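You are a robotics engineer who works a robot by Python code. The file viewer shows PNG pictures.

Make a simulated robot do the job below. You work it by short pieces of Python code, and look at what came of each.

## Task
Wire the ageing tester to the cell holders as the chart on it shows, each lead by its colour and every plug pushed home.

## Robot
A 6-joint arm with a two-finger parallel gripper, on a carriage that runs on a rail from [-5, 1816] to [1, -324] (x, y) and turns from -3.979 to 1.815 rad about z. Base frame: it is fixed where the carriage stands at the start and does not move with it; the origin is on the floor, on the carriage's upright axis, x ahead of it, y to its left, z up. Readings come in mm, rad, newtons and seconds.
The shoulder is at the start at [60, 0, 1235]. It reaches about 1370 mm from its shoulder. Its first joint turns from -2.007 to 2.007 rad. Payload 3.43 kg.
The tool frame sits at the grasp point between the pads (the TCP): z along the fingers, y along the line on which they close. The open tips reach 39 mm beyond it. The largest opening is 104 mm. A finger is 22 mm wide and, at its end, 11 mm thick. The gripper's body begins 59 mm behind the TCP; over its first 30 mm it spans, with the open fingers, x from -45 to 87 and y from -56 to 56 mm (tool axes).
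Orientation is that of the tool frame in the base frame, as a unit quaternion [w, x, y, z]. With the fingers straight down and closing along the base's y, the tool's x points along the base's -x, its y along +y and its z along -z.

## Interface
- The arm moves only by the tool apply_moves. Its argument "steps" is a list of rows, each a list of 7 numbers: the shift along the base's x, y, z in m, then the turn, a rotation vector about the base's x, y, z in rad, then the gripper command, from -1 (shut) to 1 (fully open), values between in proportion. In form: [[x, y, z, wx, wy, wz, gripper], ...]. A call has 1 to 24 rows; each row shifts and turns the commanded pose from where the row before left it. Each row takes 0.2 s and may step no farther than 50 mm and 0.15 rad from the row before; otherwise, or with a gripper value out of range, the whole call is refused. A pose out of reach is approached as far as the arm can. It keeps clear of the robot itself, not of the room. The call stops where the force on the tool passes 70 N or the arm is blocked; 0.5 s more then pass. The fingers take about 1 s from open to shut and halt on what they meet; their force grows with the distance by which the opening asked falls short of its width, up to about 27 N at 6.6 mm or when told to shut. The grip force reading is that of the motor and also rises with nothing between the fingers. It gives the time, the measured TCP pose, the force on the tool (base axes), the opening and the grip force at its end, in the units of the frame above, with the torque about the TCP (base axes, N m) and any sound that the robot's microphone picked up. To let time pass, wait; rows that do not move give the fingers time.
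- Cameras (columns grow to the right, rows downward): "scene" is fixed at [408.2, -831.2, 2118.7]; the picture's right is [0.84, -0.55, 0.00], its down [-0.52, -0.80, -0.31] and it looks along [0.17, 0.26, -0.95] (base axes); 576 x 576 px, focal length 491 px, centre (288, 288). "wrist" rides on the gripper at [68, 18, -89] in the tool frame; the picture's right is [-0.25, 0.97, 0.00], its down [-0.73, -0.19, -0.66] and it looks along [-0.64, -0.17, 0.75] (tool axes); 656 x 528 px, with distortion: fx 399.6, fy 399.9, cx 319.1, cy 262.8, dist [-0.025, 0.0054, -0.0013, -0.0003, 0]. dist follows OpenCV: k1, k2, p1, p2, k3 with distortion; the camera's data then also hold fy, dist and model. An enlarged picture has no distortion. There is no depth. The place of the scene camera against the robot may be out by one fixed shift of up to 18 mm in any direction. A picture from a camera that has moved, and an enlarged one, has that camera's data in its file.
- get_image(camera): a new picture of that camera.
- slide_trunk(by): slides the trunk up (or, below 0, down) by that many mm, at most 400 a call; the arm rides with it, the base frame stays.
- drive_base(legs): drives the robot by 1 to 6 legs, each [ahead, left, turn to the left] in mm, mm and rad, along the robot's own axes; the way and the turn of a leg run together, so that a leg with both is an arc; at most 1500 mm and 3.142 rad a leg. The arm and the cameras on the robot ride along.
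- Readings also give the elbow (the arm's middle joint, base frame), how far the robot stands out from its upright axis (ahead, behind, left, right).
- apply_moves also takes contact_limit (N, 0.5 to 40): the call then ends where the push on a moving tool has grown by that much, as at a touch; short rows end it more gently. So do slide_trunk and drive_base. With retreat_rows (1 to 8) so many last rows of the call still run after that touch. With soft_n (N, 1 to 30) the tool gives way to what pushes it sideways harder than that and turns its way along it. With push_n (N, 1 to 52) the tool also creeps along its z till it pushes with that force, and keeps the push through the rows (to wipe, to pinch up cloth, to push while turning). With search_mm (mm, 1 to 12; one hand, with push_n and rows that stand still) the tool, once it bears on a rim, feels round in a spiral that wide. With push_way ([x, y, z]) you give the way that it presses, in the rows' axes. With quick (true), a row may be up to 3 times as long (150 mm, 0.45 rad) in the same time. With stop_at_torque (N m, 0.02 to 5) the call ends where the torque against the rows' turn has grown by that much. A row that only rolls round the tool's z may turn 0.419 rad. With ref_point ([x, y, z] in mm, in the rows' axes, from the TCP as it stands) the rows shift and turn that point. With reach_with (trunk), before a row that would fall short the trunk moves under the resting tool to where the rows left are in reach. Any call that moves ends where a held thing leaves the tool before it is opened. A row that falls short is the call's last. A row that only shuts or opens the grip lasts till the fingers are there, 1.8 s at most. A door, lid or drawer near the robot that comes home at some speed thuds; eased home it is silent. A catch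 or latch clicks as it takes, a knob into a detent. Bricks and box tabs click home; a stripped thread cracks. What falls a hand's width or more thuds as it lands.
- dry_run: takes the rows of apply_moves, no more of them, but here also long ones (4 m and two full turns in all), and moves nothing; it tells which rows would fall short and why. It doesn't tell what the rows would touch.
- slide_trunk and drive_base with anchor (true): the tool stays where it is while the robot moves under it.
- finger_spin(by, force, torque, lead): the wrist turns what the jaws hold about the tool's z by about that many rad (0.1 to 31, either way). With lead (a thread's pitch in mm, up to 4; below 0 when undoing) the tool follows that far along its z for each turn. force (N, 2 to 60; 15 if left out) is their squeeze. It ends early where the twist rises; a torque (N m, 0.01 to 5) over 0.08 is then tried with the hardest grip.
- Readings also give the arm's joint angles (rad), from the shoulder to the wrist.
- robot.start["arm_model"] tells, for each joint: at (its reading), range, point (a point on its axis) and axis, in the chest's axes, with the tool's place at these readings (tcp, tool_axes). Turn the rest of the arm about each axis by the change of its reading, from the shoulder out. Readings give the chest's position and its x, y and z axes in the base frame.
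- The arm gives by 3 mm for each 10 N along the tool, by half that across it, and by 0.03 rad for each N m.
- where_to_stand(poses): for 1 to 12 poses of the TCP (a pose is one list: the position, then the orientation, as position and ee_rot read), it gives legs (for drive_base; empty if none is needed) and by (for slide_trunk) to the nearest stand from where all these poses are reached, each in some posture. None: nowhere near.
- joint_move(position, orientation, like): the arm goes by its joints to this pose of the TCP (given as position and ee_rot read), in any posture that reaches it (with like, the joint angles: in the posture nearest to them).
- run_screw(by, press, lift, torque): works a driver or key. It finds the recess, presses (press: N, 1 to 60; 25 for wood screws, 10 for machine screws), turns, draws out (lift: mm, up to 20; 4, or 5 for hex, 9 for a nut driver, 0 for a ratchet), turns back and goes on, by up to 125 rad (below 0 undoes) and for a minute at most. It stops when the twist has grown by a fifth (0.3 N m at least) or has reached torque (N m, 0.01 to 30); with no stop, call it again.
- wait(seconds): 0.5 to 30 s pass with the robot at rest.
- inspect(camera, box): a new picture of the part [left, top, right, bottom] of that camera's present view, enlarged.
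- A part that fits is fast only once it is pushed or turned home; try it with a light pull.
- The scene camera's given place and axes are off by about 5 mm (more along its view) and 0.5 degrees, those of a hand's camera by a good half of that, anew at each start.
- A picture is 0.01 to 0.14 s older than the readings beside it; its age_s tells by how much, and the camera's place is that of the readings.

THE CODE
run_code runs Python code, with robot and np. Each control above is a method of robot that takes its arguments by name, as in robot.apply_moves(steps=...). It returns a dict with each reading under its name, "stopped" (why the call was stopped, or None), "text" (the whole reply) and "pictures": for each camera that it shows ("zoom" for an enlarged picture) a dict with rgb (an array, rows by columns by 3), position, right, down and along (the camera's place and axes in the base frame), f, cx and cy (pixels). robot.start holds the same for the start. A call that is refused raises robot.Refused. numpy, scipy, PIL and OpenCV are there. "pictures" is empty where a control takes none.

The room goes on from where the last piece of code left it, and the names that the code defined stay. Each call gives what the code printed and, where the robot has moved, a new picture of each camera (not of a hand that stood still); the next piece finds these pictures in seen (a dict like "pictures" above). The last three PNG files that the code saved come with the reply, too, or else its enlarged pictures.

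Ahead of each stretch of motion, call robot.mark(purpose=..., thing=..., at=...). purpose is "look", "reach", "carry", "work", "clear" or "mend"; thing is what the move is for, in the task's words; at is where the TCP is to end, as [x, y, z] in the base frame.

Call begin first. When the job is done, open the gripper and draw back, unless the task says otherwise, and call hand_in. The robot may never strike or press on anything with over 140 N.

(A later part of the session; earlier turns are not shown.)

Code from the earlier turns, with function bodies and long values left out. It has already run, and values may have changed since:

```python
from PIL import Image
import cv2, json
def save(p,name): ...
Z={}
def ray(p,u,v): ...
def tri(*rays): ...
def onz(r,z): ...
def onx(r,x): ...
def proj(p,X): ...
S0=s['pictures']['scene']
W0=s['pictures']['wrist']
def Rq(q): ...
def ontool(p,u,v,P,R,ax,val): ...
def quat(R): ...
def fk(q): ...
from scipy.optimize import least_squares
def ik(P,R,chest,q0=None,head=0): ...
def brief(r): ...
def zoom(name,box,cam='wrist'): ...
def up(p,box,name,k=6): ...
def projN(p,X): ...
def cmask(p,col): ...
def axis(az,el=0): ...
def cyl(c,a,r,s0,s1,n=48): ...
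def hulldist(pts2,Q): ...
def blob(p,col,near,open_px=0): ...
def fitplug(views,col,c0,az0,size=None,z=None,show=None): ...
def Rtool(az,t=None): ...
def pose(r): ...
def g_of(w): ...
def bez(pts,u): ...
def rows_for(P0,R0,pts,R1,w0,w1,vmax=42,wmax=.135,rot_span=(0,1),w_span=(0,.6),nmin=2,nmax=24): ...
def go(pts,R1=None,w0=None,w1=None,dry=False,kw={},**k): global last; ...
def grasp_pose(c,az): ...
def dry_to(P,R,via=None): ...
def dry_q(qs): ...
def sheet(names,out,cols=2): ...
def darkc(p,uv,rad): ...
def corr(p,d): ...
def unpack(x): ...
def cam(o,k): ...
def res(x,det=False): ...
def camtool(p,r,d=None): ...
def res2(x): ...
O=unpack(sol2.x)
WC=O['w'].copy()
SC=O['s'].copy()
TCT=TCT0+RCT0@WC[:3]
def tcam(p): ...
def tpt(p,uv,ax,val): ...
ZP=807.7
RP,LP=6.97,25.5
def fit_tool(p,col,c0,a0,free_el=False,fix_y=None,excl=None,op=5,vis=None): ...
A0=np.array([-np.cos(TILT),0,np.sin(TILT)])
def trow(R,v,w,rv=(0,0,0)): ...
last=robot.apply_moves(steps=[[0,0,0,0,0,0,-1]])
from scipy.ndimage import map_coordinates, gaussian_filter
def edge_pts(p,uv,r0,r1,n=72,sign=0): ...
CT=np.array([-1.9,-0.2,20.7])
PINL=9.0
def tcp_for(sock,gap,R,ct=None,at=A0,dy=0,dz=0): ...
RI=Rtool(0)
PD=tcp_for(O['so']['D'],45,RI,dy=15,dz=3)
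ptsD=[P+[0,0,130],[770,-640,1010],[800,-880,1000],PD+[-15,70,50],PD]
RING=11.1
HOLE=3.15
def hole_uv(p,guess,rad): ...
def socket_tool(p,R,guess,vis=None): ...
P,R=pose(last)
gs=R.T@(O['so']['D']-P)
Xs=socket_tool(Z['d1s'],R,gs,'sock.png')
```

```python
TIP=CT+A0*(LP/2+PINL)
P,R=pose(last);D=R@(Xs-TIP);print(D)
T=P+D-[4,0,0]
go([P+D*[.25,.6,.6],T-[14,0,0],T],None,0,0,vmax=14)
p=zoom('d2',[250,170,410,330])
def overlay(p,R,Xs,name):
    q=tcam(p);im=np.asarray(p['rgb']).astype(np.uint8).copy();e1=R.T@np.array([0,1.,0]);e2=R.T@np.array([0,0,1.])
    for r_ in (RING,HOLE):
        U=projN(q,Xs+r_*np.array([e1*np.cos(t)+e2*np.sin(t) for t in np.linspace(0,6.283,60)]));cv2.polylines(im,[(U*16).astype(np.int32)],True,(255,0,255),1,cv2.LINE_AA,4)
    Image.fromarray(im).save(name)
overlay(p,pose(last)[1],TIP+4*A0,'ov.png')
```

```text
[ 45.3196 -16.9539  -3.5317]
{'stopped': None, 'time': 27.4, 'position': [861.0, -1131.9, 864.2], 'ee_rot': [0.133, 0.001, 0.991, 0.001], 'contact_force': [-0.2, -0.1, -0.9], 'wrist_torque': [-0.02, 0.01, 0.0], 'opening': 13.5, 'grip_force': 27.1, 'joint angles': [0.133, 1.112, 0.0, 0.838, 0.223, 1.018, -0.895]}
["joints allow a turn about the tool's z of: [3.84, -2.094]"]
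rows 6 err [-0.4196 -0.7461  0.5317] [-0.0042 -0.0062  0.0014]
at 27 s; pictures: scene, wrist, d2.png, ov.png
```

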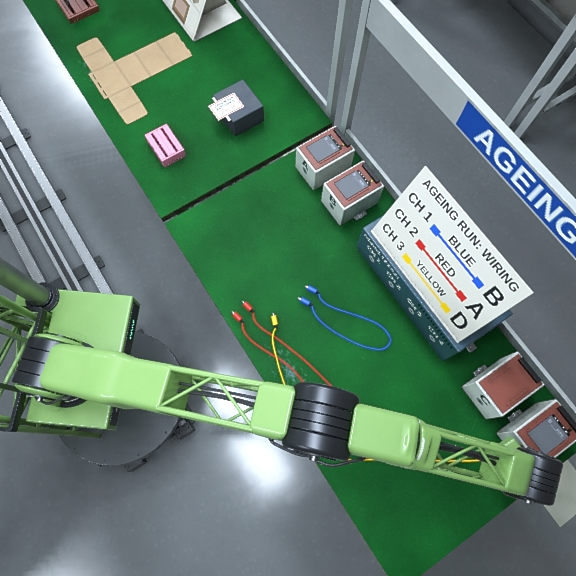

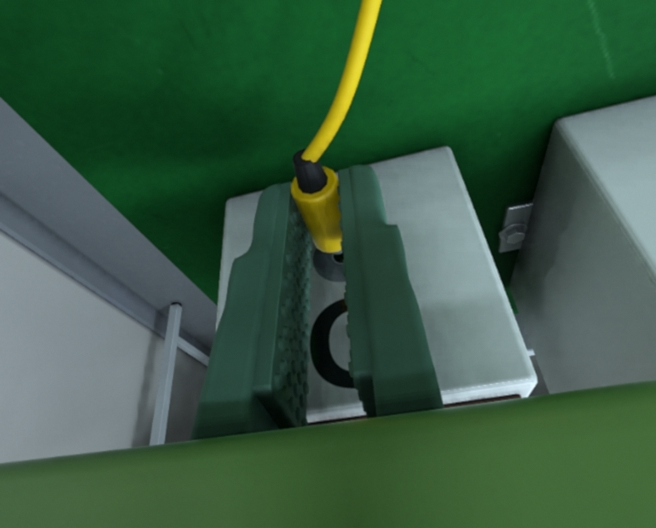

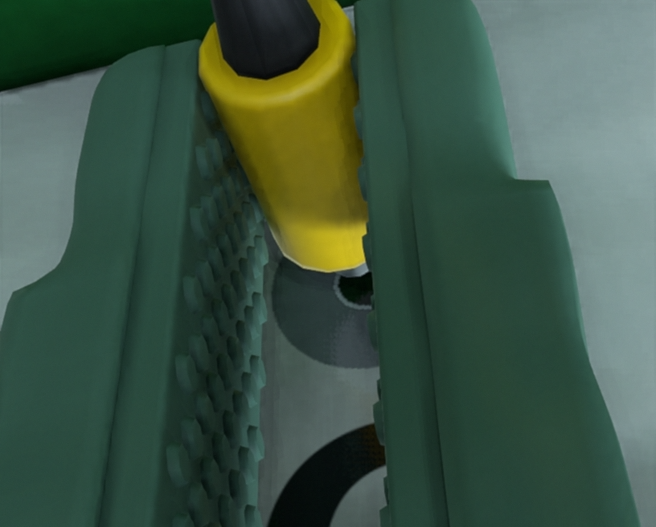

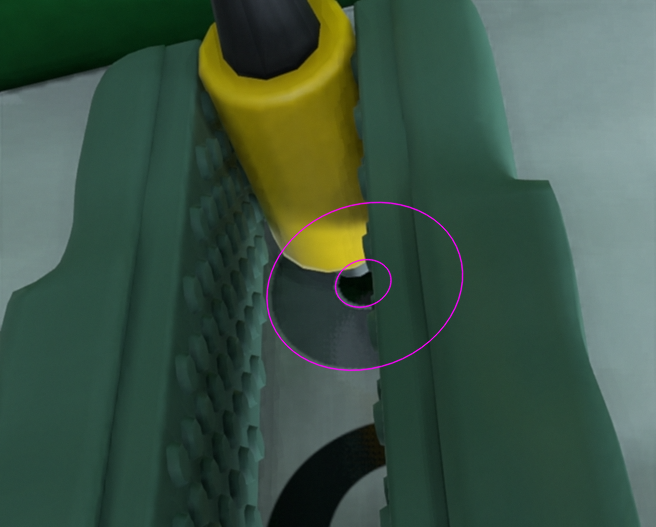

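```python
P,R=pose(last);Pstart=P.copy()
robot.mark(purpose='work',thing='push the yellow plug home in holder D',at=(P+[13,0,0]).tolist())
rows=[[.003,.0003,0,0,0,0,-1]]+[[.0015,0,0,0,0,0,-1]]*9
last=robot.apply_moves(steps=rows,contact_limit=20);brief(last);print(pose(last)[0]-Pstart)
p=zoom('d3',[230,120,430,280]);overlay(p,pose(last)[1],CT+A0*LP/2,'ov.png')
```

```text
{'stopped': None, 'time': 29.9, 'position': [874.9, -1130.4, 865.1], 'ee_rot': [0.128, 0.0, 0.992, 0.004], 'contact_force': [-12.0, 2.2, -0.2], 'wrist_torque': [0.1, 0.22, 0.11], 'opening': 13.5, 'grip_force': 26.8, 'joint angles': [0.122, 1.14, 0.0, 0.771, 0.211, 1.063, -0.873]}
["joints allow a turn about the tool's z of: [3.84, -2.094]", 'heard: snap']
[13.9  1.5  0.9]
at 30 s; pictures: scene, wrist, d3.png, ov.png
```

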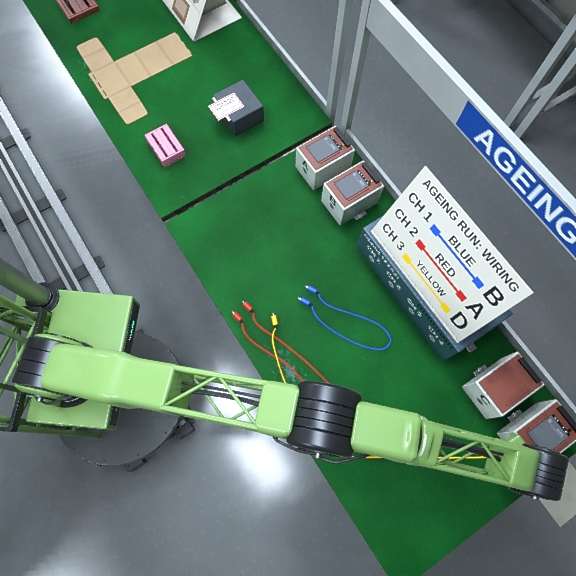

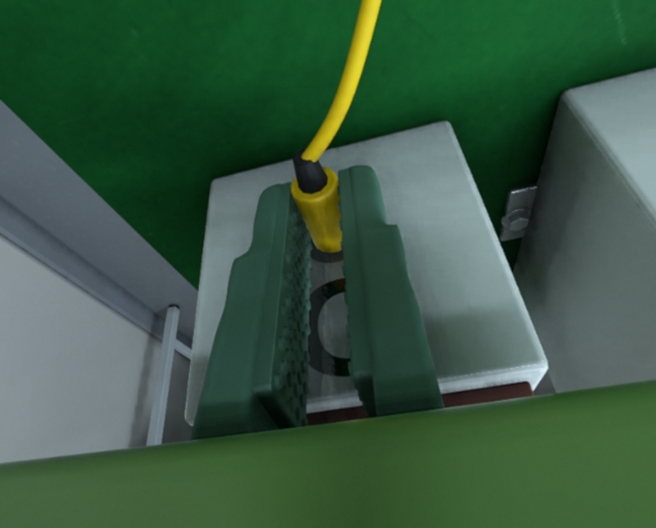

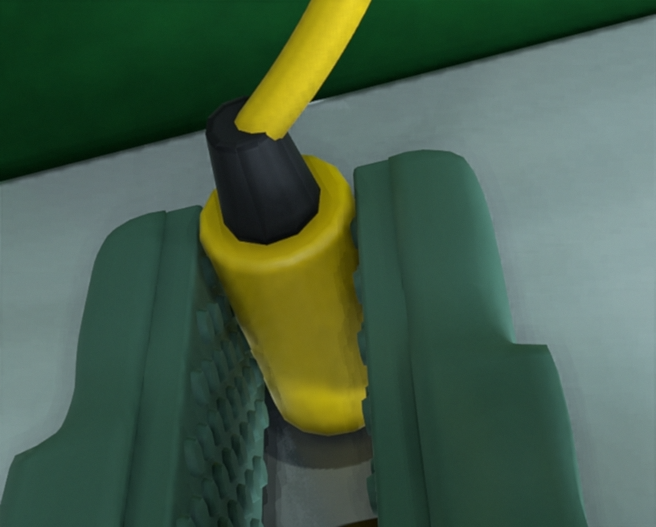

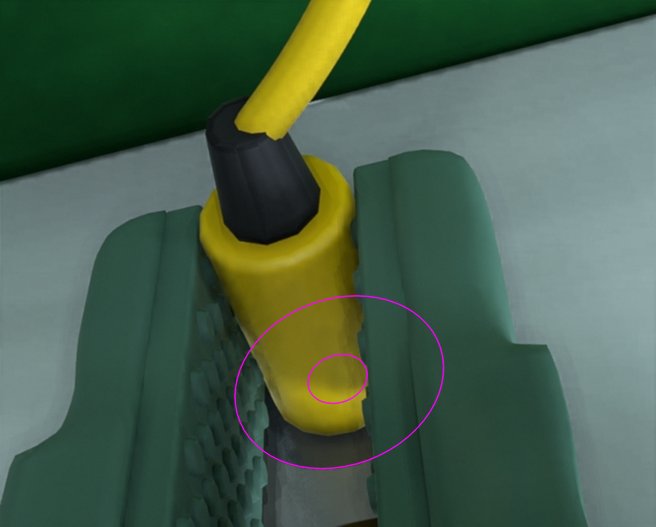

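```python
Ph=pose(last)[0]
last=robot.apply_moves(steps=[[-.0018,0,0,0,0,0,-1],[-.0014,0,0,0,0,0,-1],[0,0,0,0,0,0,-1],[0,0,0,0,0,0,-1]]);brief(last);print(pose(last)[0]-Ph)
p=zoom('d4',[230,120,430,280]);overlay(p,pose(last)[1],CT+A0*LP/2,'ov.png')
```

```text
{'stopped': None, 'time': 30.7, 'position': [874.7, -1130.3, 864.9], 'ee_rot': [0.131, 0.002, 0.991, 0.001], 'contact_force': [-0.9, -1.4, 0.1], 'wrist_torque': [-0.04, 0.04, 0.01], 'opening': 13.5, 'grip_force': 27.0, 'joint angles': [0.124, 1.134, 0.0, 0.784, 0.216, 1.047, -0.878]}
['mean force: [-1.43, -0.61, 0.18]', "joints allow a turn about the tool's z of: [3.84, -2.094]"]
[-0.2  0.1 -0.2]
at 31 s; pictures: scene, wrist, d4.png, ov.png
```

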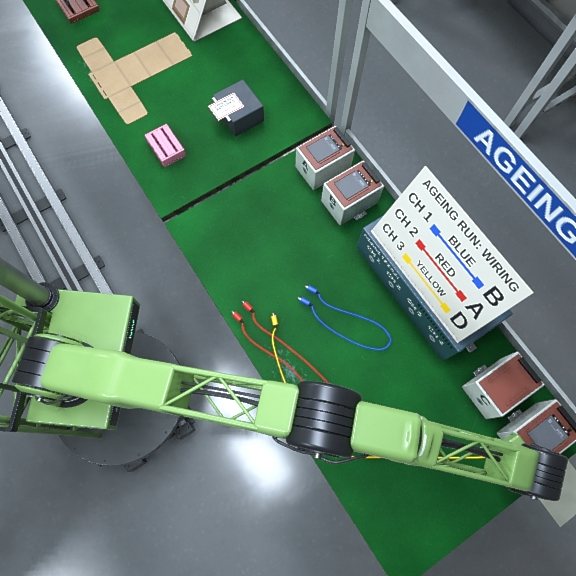

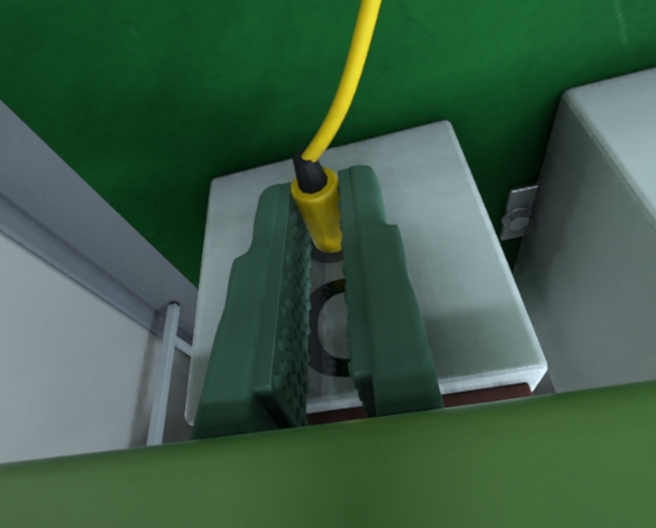

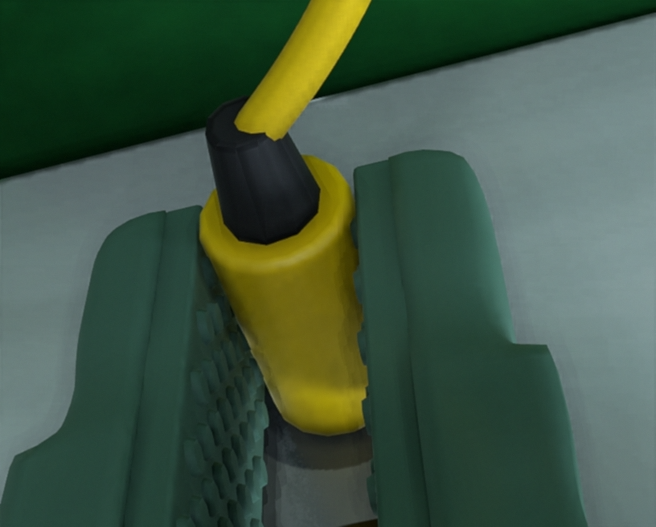

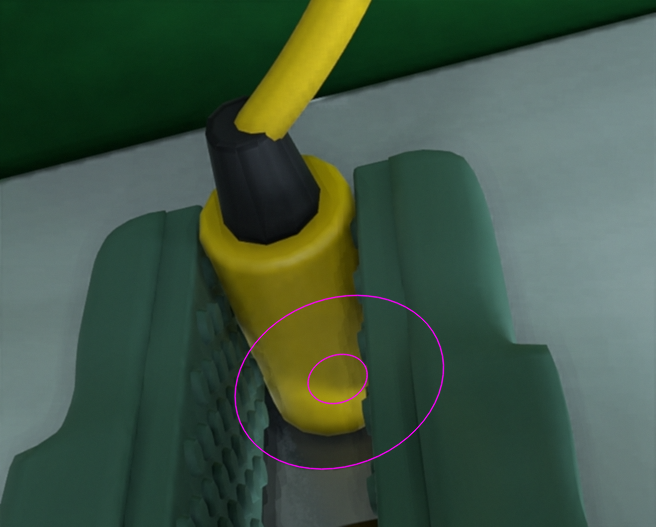

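```python
last=robot.apply_moves(steps=[[-.0015,0,0,0,0,0,-1],[0,0,0,0,0,0,-1],[0,0,0,0,0,0,-1],[0,0,0,0,0,0,-1]]);brief(last);print(pose(last)[0]-Ph)
p=zoom('d4',[230,120,430,280]);overlay(p,pose(last)[1],CT+A0*LP/2,'ov.png')
```

```text
{'stopped': None, 'time': 31.6, 'position': [874.7, -1130.3, 864.9], 'ee_rot': [0.134, 0.001, 0.991, 0.001], 'contact_force': [4.0, 0.5, -1.0], 'wrist_torque': [0.0, -0.12, 0.0], 'opening': 13.5, 'grip_force': 27.1, 'joint angles': [0.124, 1.133, 0.0, 0.787, 0.22, 1.044, -0.881]}
['mean force: [3.91, -0.27, 0.44]', "joints allow a turn about the tool's z of: [3.84, -2.094]"]
[-0.2  0.1 -0.2]
at 32 s; pictures: scene, wrist, d4.png, ov.png
```

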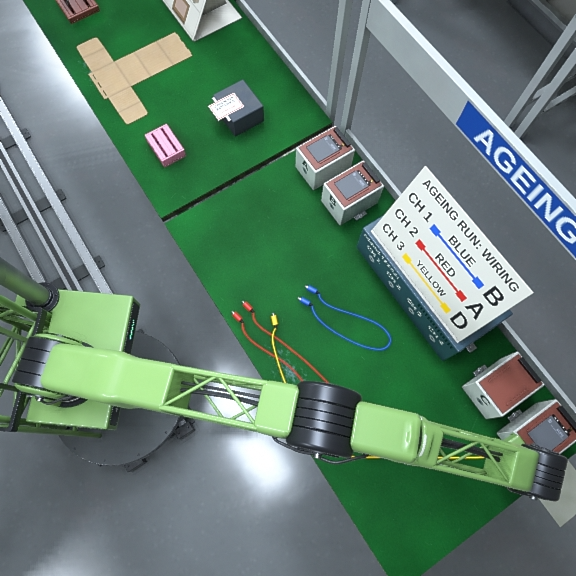

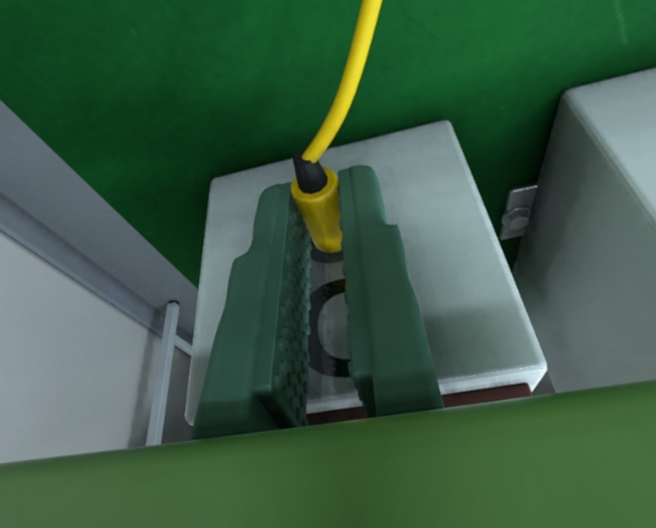

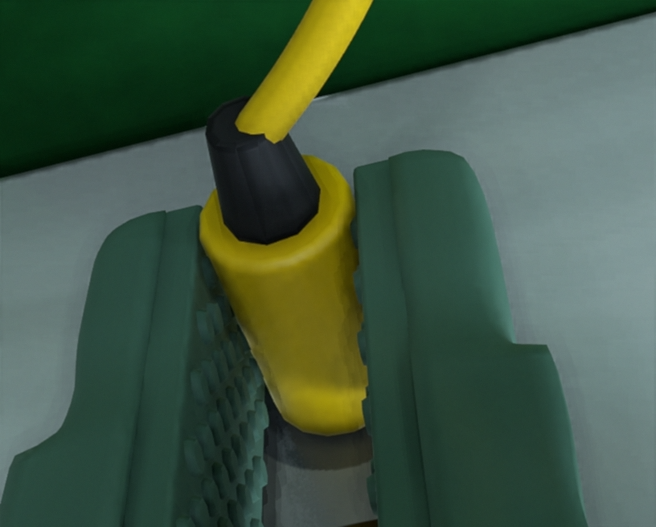

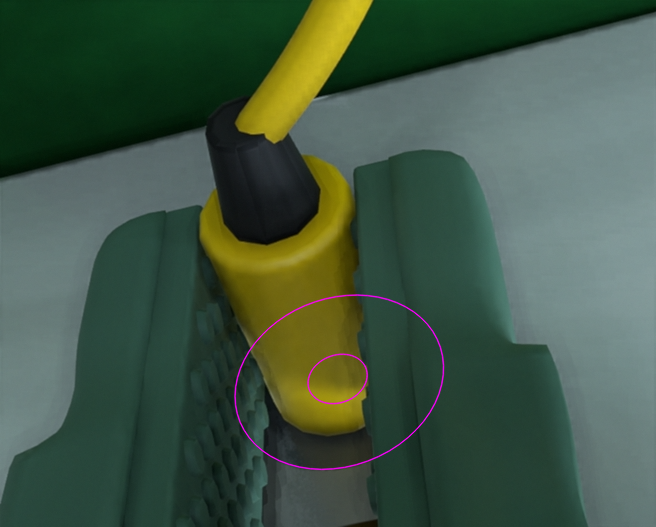

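```python
def scene_plug(n,c0,az0,name=None):
    uv=projN(corr(S0,SC),np.array(c0,float));b=[int(uv[0]-45),int(uv[1]-45),int(uv[0]+51),int(uv[1]+51)]
    p=zoom(name or 'sp',b,'scene');q=corr(p,SC)
    c,az,r,L,e=fitplug([(q,5)],n[0],np.array(c0,float),az0,size=(RP,LP),z=ZP)
    print(n,c,np.degrees(az),e);return c,az
c,az=scene_plug('y1',[*O['p']['y1'][:2],ZP],O['p']['y1'][2]);print(O['p']['y1'])
```

```text
y1 [ 574.9465 -520.2635  807.7   ] 69.45172852926562 0.26057332219605006
[ 574.6792 -520.5007    1.2114]
at 32 s; pictures: sp.png
```

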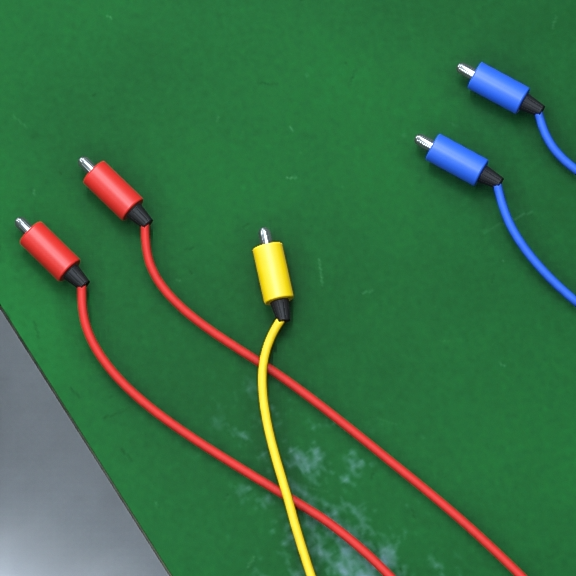

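```python
GZ=20.2;BACK=2.0
def release(thing,back=45):
    global last
    P,R=pose(last);T=P-R[:,2]*back
    robot.mark(purpose='clear',thing=thing,at=T.tolist())
    rows=[[0,0,0,0,0,0,g_of(21)]]+[trow(R,[0,0,-back*f],21) for f in (.2,.35,.45)]
    last=robot.apply_moves(steps=rows);brief(last)
def approach(thing,c,az,mid,dry=False,back=35,**k):
    Pg,Rg=grasp_pose(c,az);Pp=Pg-Rg[:,2]*back
    robot.mark(purpose='reach',thing=thing,at=Pg.tolist())
    pts=list(mid)+[Pp-Rg[:,2]*80,Pp]
    rows=rows_for(*pose(last),pts,Rg,21,21,rot_span=(0.05,.9),**k)
    t=robot.dry_run(steps=rows[:24])['text'];print(len(rows),t)
    if not dry and 'every row' in t: go(pts,Rg,21,21,rot_span=(0.05,.9),**k)
release('yellow plug in holder D')
Wd=robot.get_image(camera='wrist')['pictures']['wrist'];save(Wd,'wd.png')
P,R=pose(last)
approach('yellow lead, second plug',c,az,[P+[-40,30,50],[680,-780,950]])
zoom('g1',[230,60,430,220]);pass
```

```text
{'stopped': None, 'time': 33.5, 'position': [861.7, -1131.2, 907.9], 'ee_rot': [0.134, 0.001, 0.991, 0.001], 'contact_force': [-1.0, 0.4, 0.5], 'wrist_torque': [-0.02, 0.02, -0.01], 'opening': 20.7, 'grip_force': 0.1, 'joint angles': [0.133, 1.087, 0.0, 0.803, 0.22, 1.075, -0.885]}
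["joints allow a turn about the tool's z of: [3.84, -2.094]"]
19 every row is in reach
{'stopped': None, 'time': 37.8, 'position': [569.4, -534.9, 861.6], 'ee_rot': [0.102, -0.565, 0.815, 0.073], 'contact_force': [0.1, -0.3, -0.3], 'wrist_torque': [-0.01, -0.03, 0.0], 'opening': 20.7, 'grip_force': 0.1, 'joint angles': [-0.237, 0.539, 0.0, 2.353, 0.768, 0.368, -2.374]}
["joints allow a turn about the tool's z of: [5.411, -0.524]"]
rows 19 err [0.1701 0.6141 0.5809] [-0.0082  0.0071  0.0007]
at 38 s; pictures: scene, wrist, wd.png, g1.png
```

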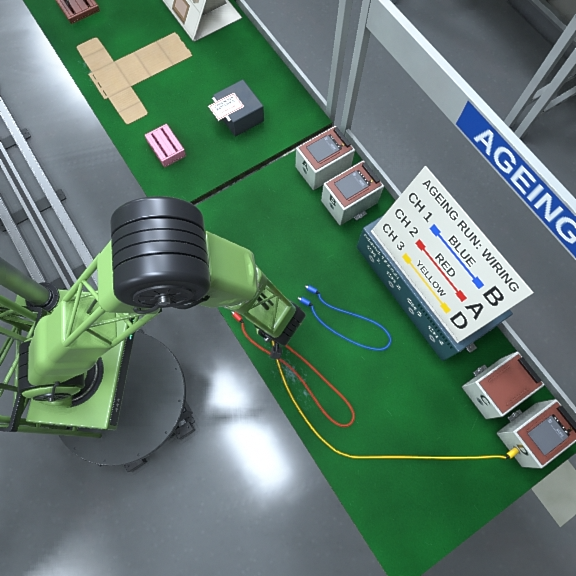

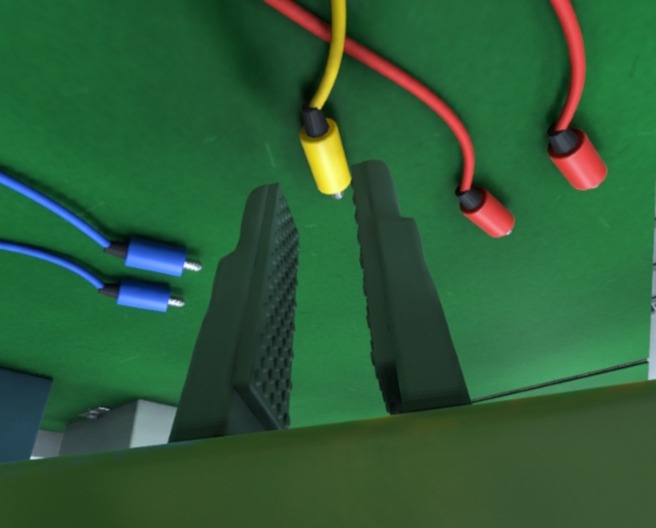

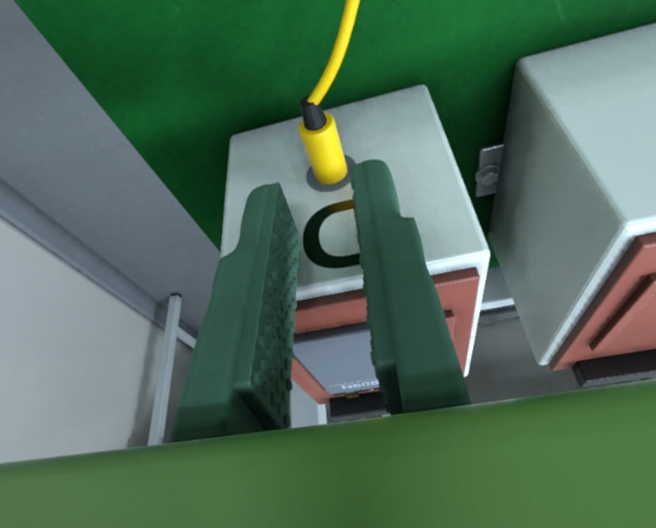

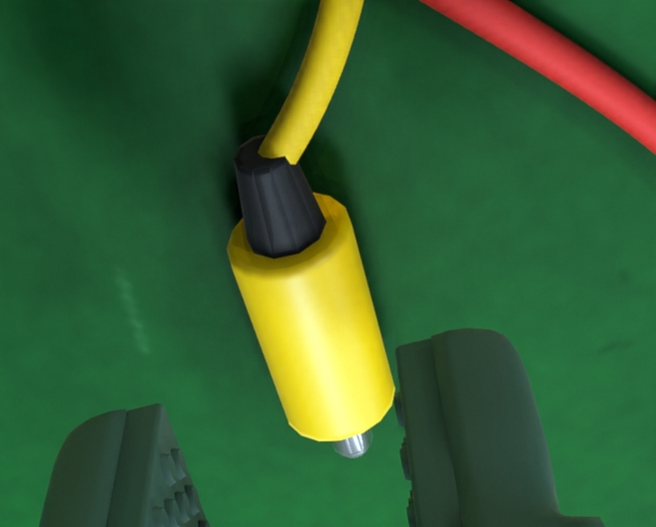

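```python
CG=np.array([-2,0,20.3])
def down_and_grip(col,pic,close=True):
    global last,CT,AT
    c,a,ang,rms=fit_tool(pic,col,CG+[0,0,35],A0,vis='fit.png');print('plug in tool',c,ang,rms)
    assert rms<.25 and abs(c[1])<6 and abs(ang[0])<.15
    P,R=pose(last);d=c-CG
    yaw=float(ang[0]) if abs(ang[0])>.02 else 0.
    rows=[trow(R,[d[0],d[1],12],21,(0,0,yaw)),trow(R,[0,0,d[2]-12-5],21),trow(R,[0,0,3],21)]+[trow(R,[0,0,1],21)]*2
    last=robot.apply_moves(steps=rows,contact_limit=3);brief(last)
    p=zoom('pre',[230,120,430,280]);c,a,ang,rms=fit_tool(p,col,CG,A0);print('before closing',c,ang,rms)
    assert rms<.25 and abs(c[1])<2.6 and c[2]<22
    last=robot.apply_moves(steps=[[0,0,0,0,0,0,-1]]);brief(last)
    zoom('held',[230,120,430,280]);sheet(['pre','held'],'cmp.png')
    CT=np.array([c[0],-0.1,c[2]])
down_and_grip('y',Z['g1'])
```

```text
plug in tool [-1.6156  1.151  55.9234] [ 0.0029 -0.0002] 0.07345423597721717
{'stopped': None, 'time': 39.9, 'position': [571.7, -527.0, 826.7], 'ee_rot': [0.102, -0.565, 0.815, 0.073], 'contact_force': [-0.8, 0.2, -0.4], 'wrist_torque': [0.0, -0.01, 0.03], 'opening': 20.7, 'grip_force': 0.0, 'joint angles': [-0.251, 0.597, 0.0, 2.372, 0.937, 0.316, -2.541]}
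["joints allow a turn about the tool's z of: [5.585, -0.349]"]
before closing [-3.3032  0.0362 20.7517] [ 0.0018 -0.0002] 0.08278360380859504
{'stopped': None, 'time': 40.4, 'position': [571.5, -527.0, 826.7], 'ee_rot': [0.102, -0.565, 0.815, 0.073], 'contact_force': [0.0, -0.4, 0.3], 'wrist_torque': [0.0, -0.01, -0.02], 'opening': 14.2, 'grip_force': 26.9, 'joint angles': [-0.251, 0.597, 0.0, 2.372, 0.939, 0.316, -2.541]}
['mean force: [-0.14, 0.01, 0.52]', "joints allow a turn about the tool's z of: [5.585, -0.349]"]
at 40 s; pictures: scene, wrist, pre.png, held.png, cmp.png
```

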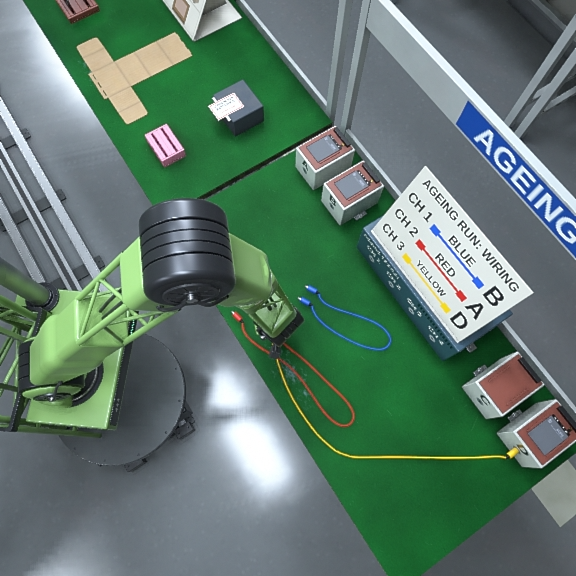

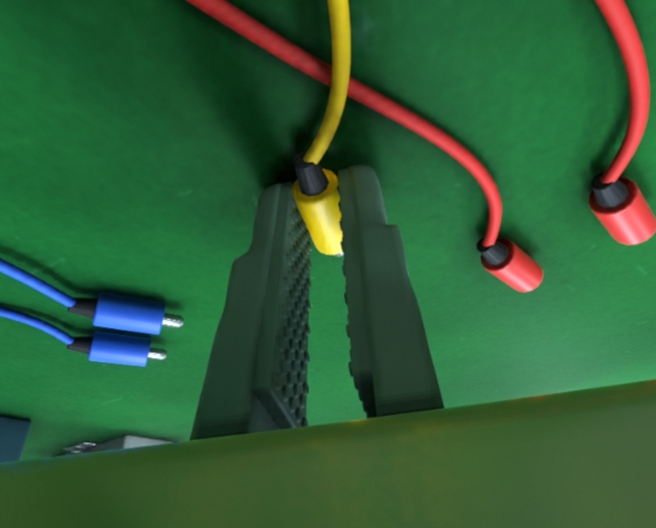

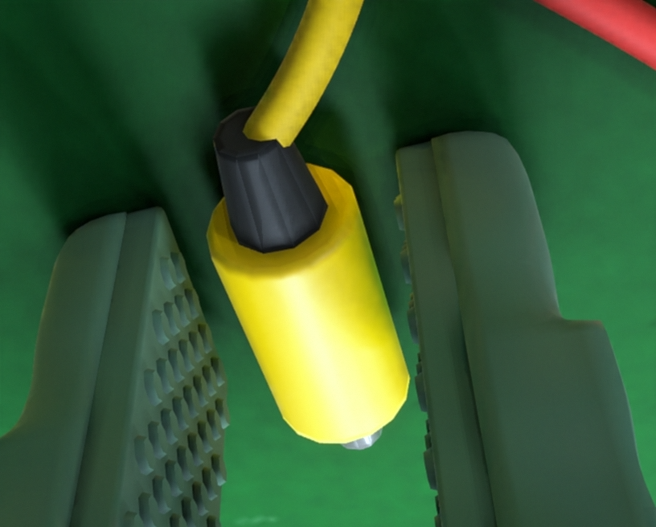

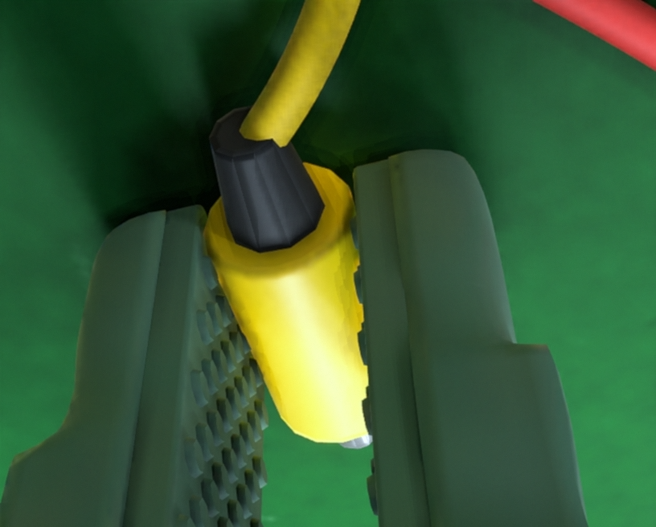

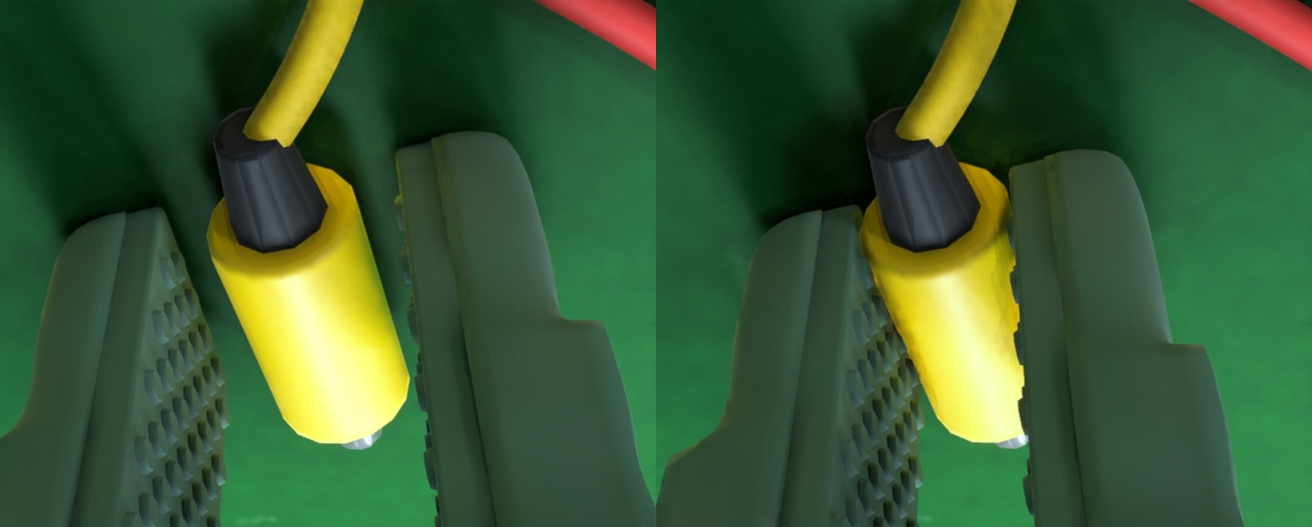

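```python
CT[1]=-0.2
def carry(thing,sn_,mid,dy=15,lift=120,dry=False,**k):
    global Xs
    sock=O['so'][sn_];P,R=pose(last);T=tcp_for(sock,45,RI,dy=dy,dz=3)
    robot.mark(purpose='carry',thing=thing,at=tcp_for(sock,0,RI).tolist())
    pts=[P+[0,0,lift]]+list(mid)+[T+[-45,10,45],T]
    k=dict(dict(rot_span=(.08,.85),vmax=36),**k)
    rows=rows_for(P,R,pts,RI,0,0,**k);t=robot.dry_run(steps=rows[:24])['text'];print(len(rows),t)
    if dry or 'every row' not in t: return
    go(pts,RI,0,0,**k);look_socket(sn_)
def look_socket(sn_):
    global Xs
    P,R=pose(last);gs=R.T@(O['so'][sn_]-P);uv=projN(tcam(W0),gs)
    zoom('now',[230,120,430,280]);p=zoom('s',[int(uv[0]-55),int(uv[1]-44),int(uv[0]+55),int(uv[1]+44)])
    sheet(['held','now'],'cmp.png')
    Xs=socket_tool(p,R,gs,'sock.png');print('guess',gs,'socket',Xs,P+R@Xs)
carry('yellow lead, second plug to CH 3','3',[[690,-600,980]])
```

```text
14 every row is in reach
{'stopped': None, 'time': 43.7, 'position': [816.5, -689.8, 867.6], 'ee_rot': [0.131, 0.0, 0.991, 0.0], 'contact_force': [0.4, 0.3, 0.2], 'wrist_torque': [-0.02, 0.02, 0.02], 'opening': 14.2, 'grip_force': 26.8, 'joint angles': [-0.227, 0.714, 0.0, 1.822, 0.298, 0.382, -0.703]}
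["joints allow a turn about the tool's z of: [3.665, -2.269]"]
rows 14 err [-0.697   1.0748  0.0932] [ 0.     -0.0011  0.    ]
ring fit [ 0.0836 -0.0647 11.0856] 65 on prior plane [-67.6354 -15.9961  41.1653]
guess [-67.608  -16.2748  41.2675] socket [-67.8099 -16.0378  41.3285] [ 892.7195 -705.8378  845.3107]
at 44 s; pictures: scene, wrist, s.png, cmp.png, sock.png
```

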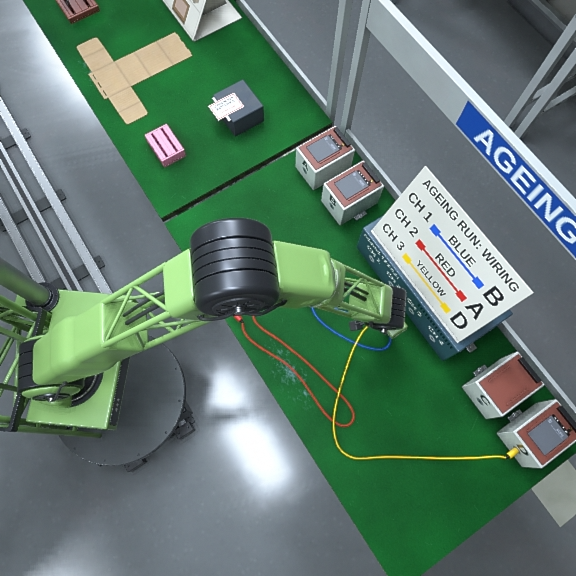

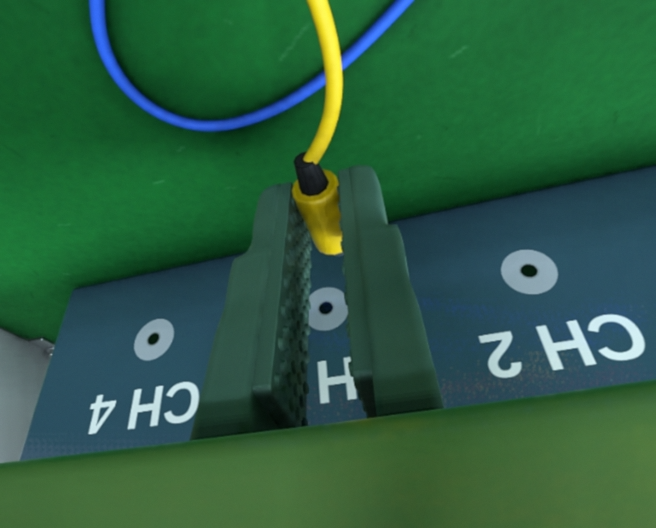

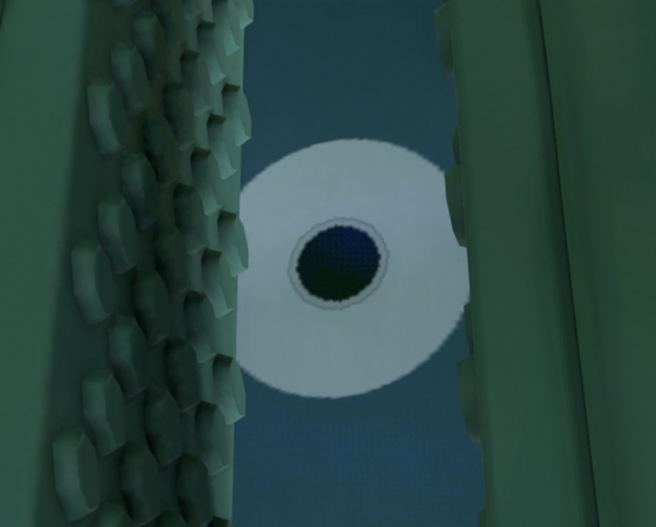

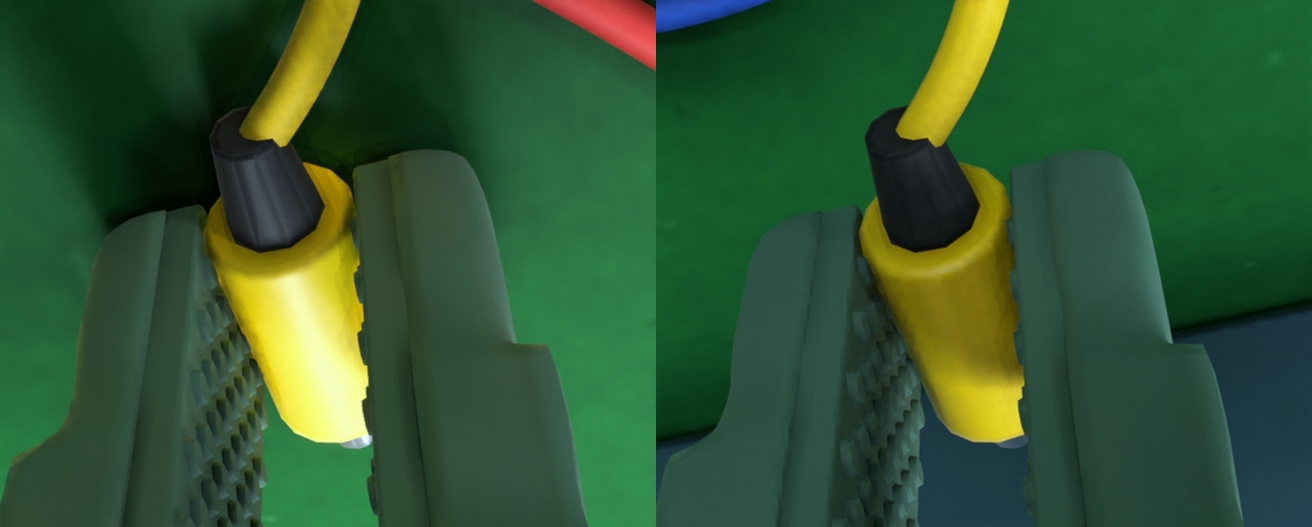

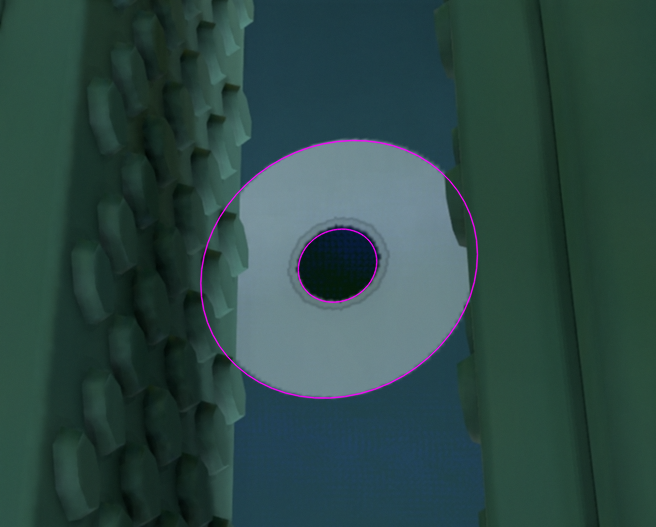

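```python
def line_up():
    TIP=CT+A0*(LP/2+PINL)
    P,R=pose(last);D=R@(Xs-TIP);print(D);T=P+D-[4,0,0]
    go([P+D*[.25,.6,.6],T-[14,0,0],T],None,0,0,vmax=14)
    p=zoom('lu',[270,200,390,296]);overlay(p,pose(last)[1],TIP+4*A0,'ov.png')
line_up()
```

```text
[ 45.8877 -15.8378  -3.1317]
{'stopped': None, 'time': 45.4, 'position': [858.1, -705.6, 864.5], 'ee_rot': [0.134, -0.001, 0.991, -0.002], 'contact_force': [0.7, 0.9, -0.4], 'wrist_torque': [-0.02, 0.03, -0.03], 'opening': 14.2, 'grip_force': 27.2, 'joint angles': [-0.232, 0.761, 0.0, 1.714, 0.258, 0.435, -0.656]}
["joints allow a turn about the tool's z of: [3.665, -2.269]"]
rows 6 err [-0.2877  0.0378  0.0317] [-0.0042 -0.0059  0.0015]
at 45 s; pictures: scene, wrist, lu.png, ov.png
```

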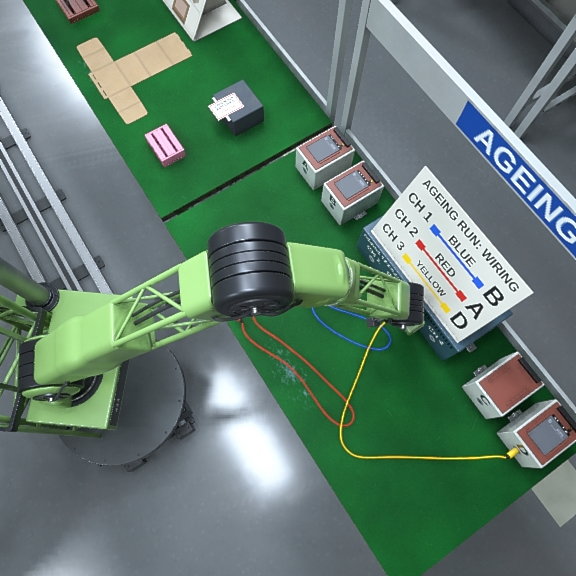

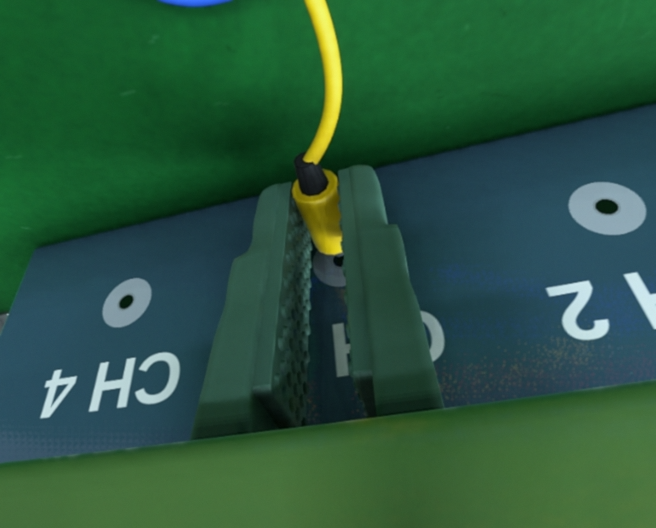

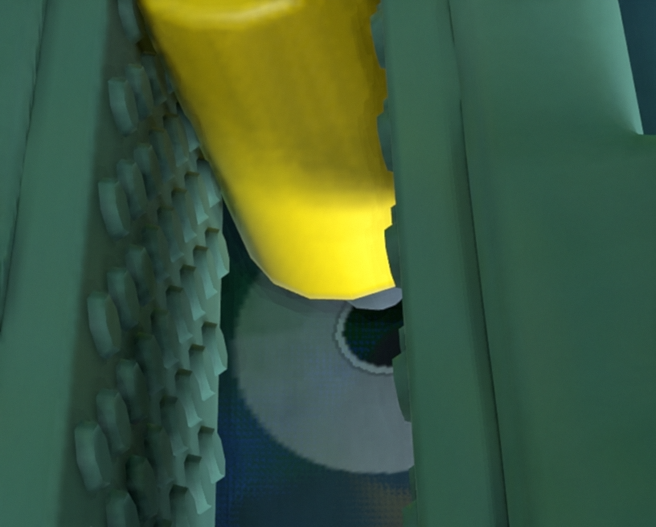

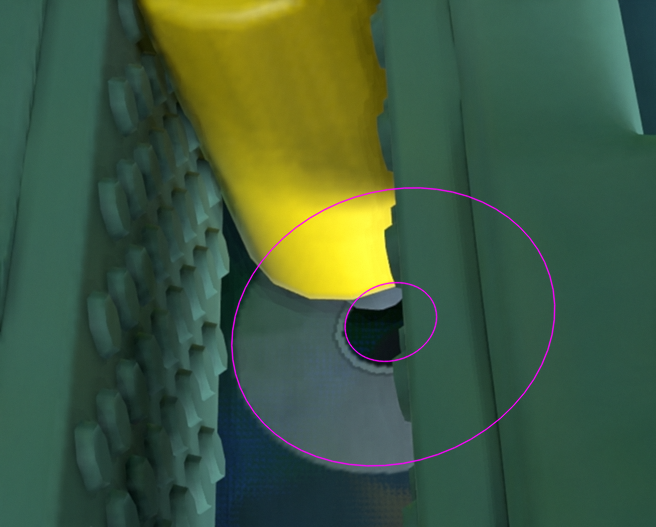

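```python
def push_pull(thing,dy=0,dz=0):
    global last
    P,R=pose(last)
    robot.mark(purpose='work',thing=thing,at=(P+[13.5,dy,dz]).tolist())
    rows=[[.003,dy/1000,dz/1000,0,0,0,-1]]+[[.0015,0,0,0,0,0,-1]]*9
    last=robot.apply_moves(steps=rows,contact_limit=20);brief(last);Ph=pose(last)[0];print(Ph-P)
    p=zoom('in',[230,120,430,280]);overlay(p,pose(last)[1],CT+A0*LP/2,'ov1.png')
    if 'snap' not in last['text']: print('NO SNAP');return
    b=(-last['contact_force'][0]+3.5)/3.4/1000
    last=robot.apply_moves(steps=[[-b*.55,0,0,0,0,0,-1],[-b*.45,0,0,0,0,0,-1]]+[[0,0,0,0,0,0,-1]]*2);brief(last);print('pull',b*1000,pose(last)[0]-Ph)
    p=zoom('in',[230,120,430,280]);overlay(p,pose(last)[1],CT+A0*LP/2,'ov2.png')
push_pull('push the yellow plug home in CH 3',0,0.2)
```

```text
{'stopped': None, 'time': 47.7, 'position': [871.8, -705.5, 864.5], 'ee_rot': [0.13, -0.001, 0.992, -0.001], 'contact_force': [-9.2, 3.8, -1.5], 'wrist_torque': [0.06, 0.24, 0.08], 'opening': 14.2, 'grip_force': 26.7, 'joint angles': [-0.237, 0.775, 0.0, 1.676, 0.237, 0.466, -0.63]}
["joints allow a turn about the tool's z of: [3.665, -2.269]", 'heard: snap']
[13.7  0.1  0. ]
{'stopped': None, 'time': 48.6, 'position': [871.6, -705.4, 864.3], 'ee_rot': [0.134, -0.001, 0.991, -0.001], 'contact_force': [3.0, 2.5, 0.1], 'wrist_torque': [0.04, -0.07, 0.07], 'opening': 14.2, 'grip_force': 27.0, 'joint angles': [-0.237, 0.771, 0.0, 1.681, 0.248, 0.454, -0.642]}
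['mean force: [2.37, 1.77, 0.29]', "joints allow a turn about the tool's z of: [3.665, -2.269]"]
pull 3.735294117647059 [-0.2  0.1 -0.2]
at 49 s; pictures: scene, wrist, ov1.png, in.png, ov2.png
```

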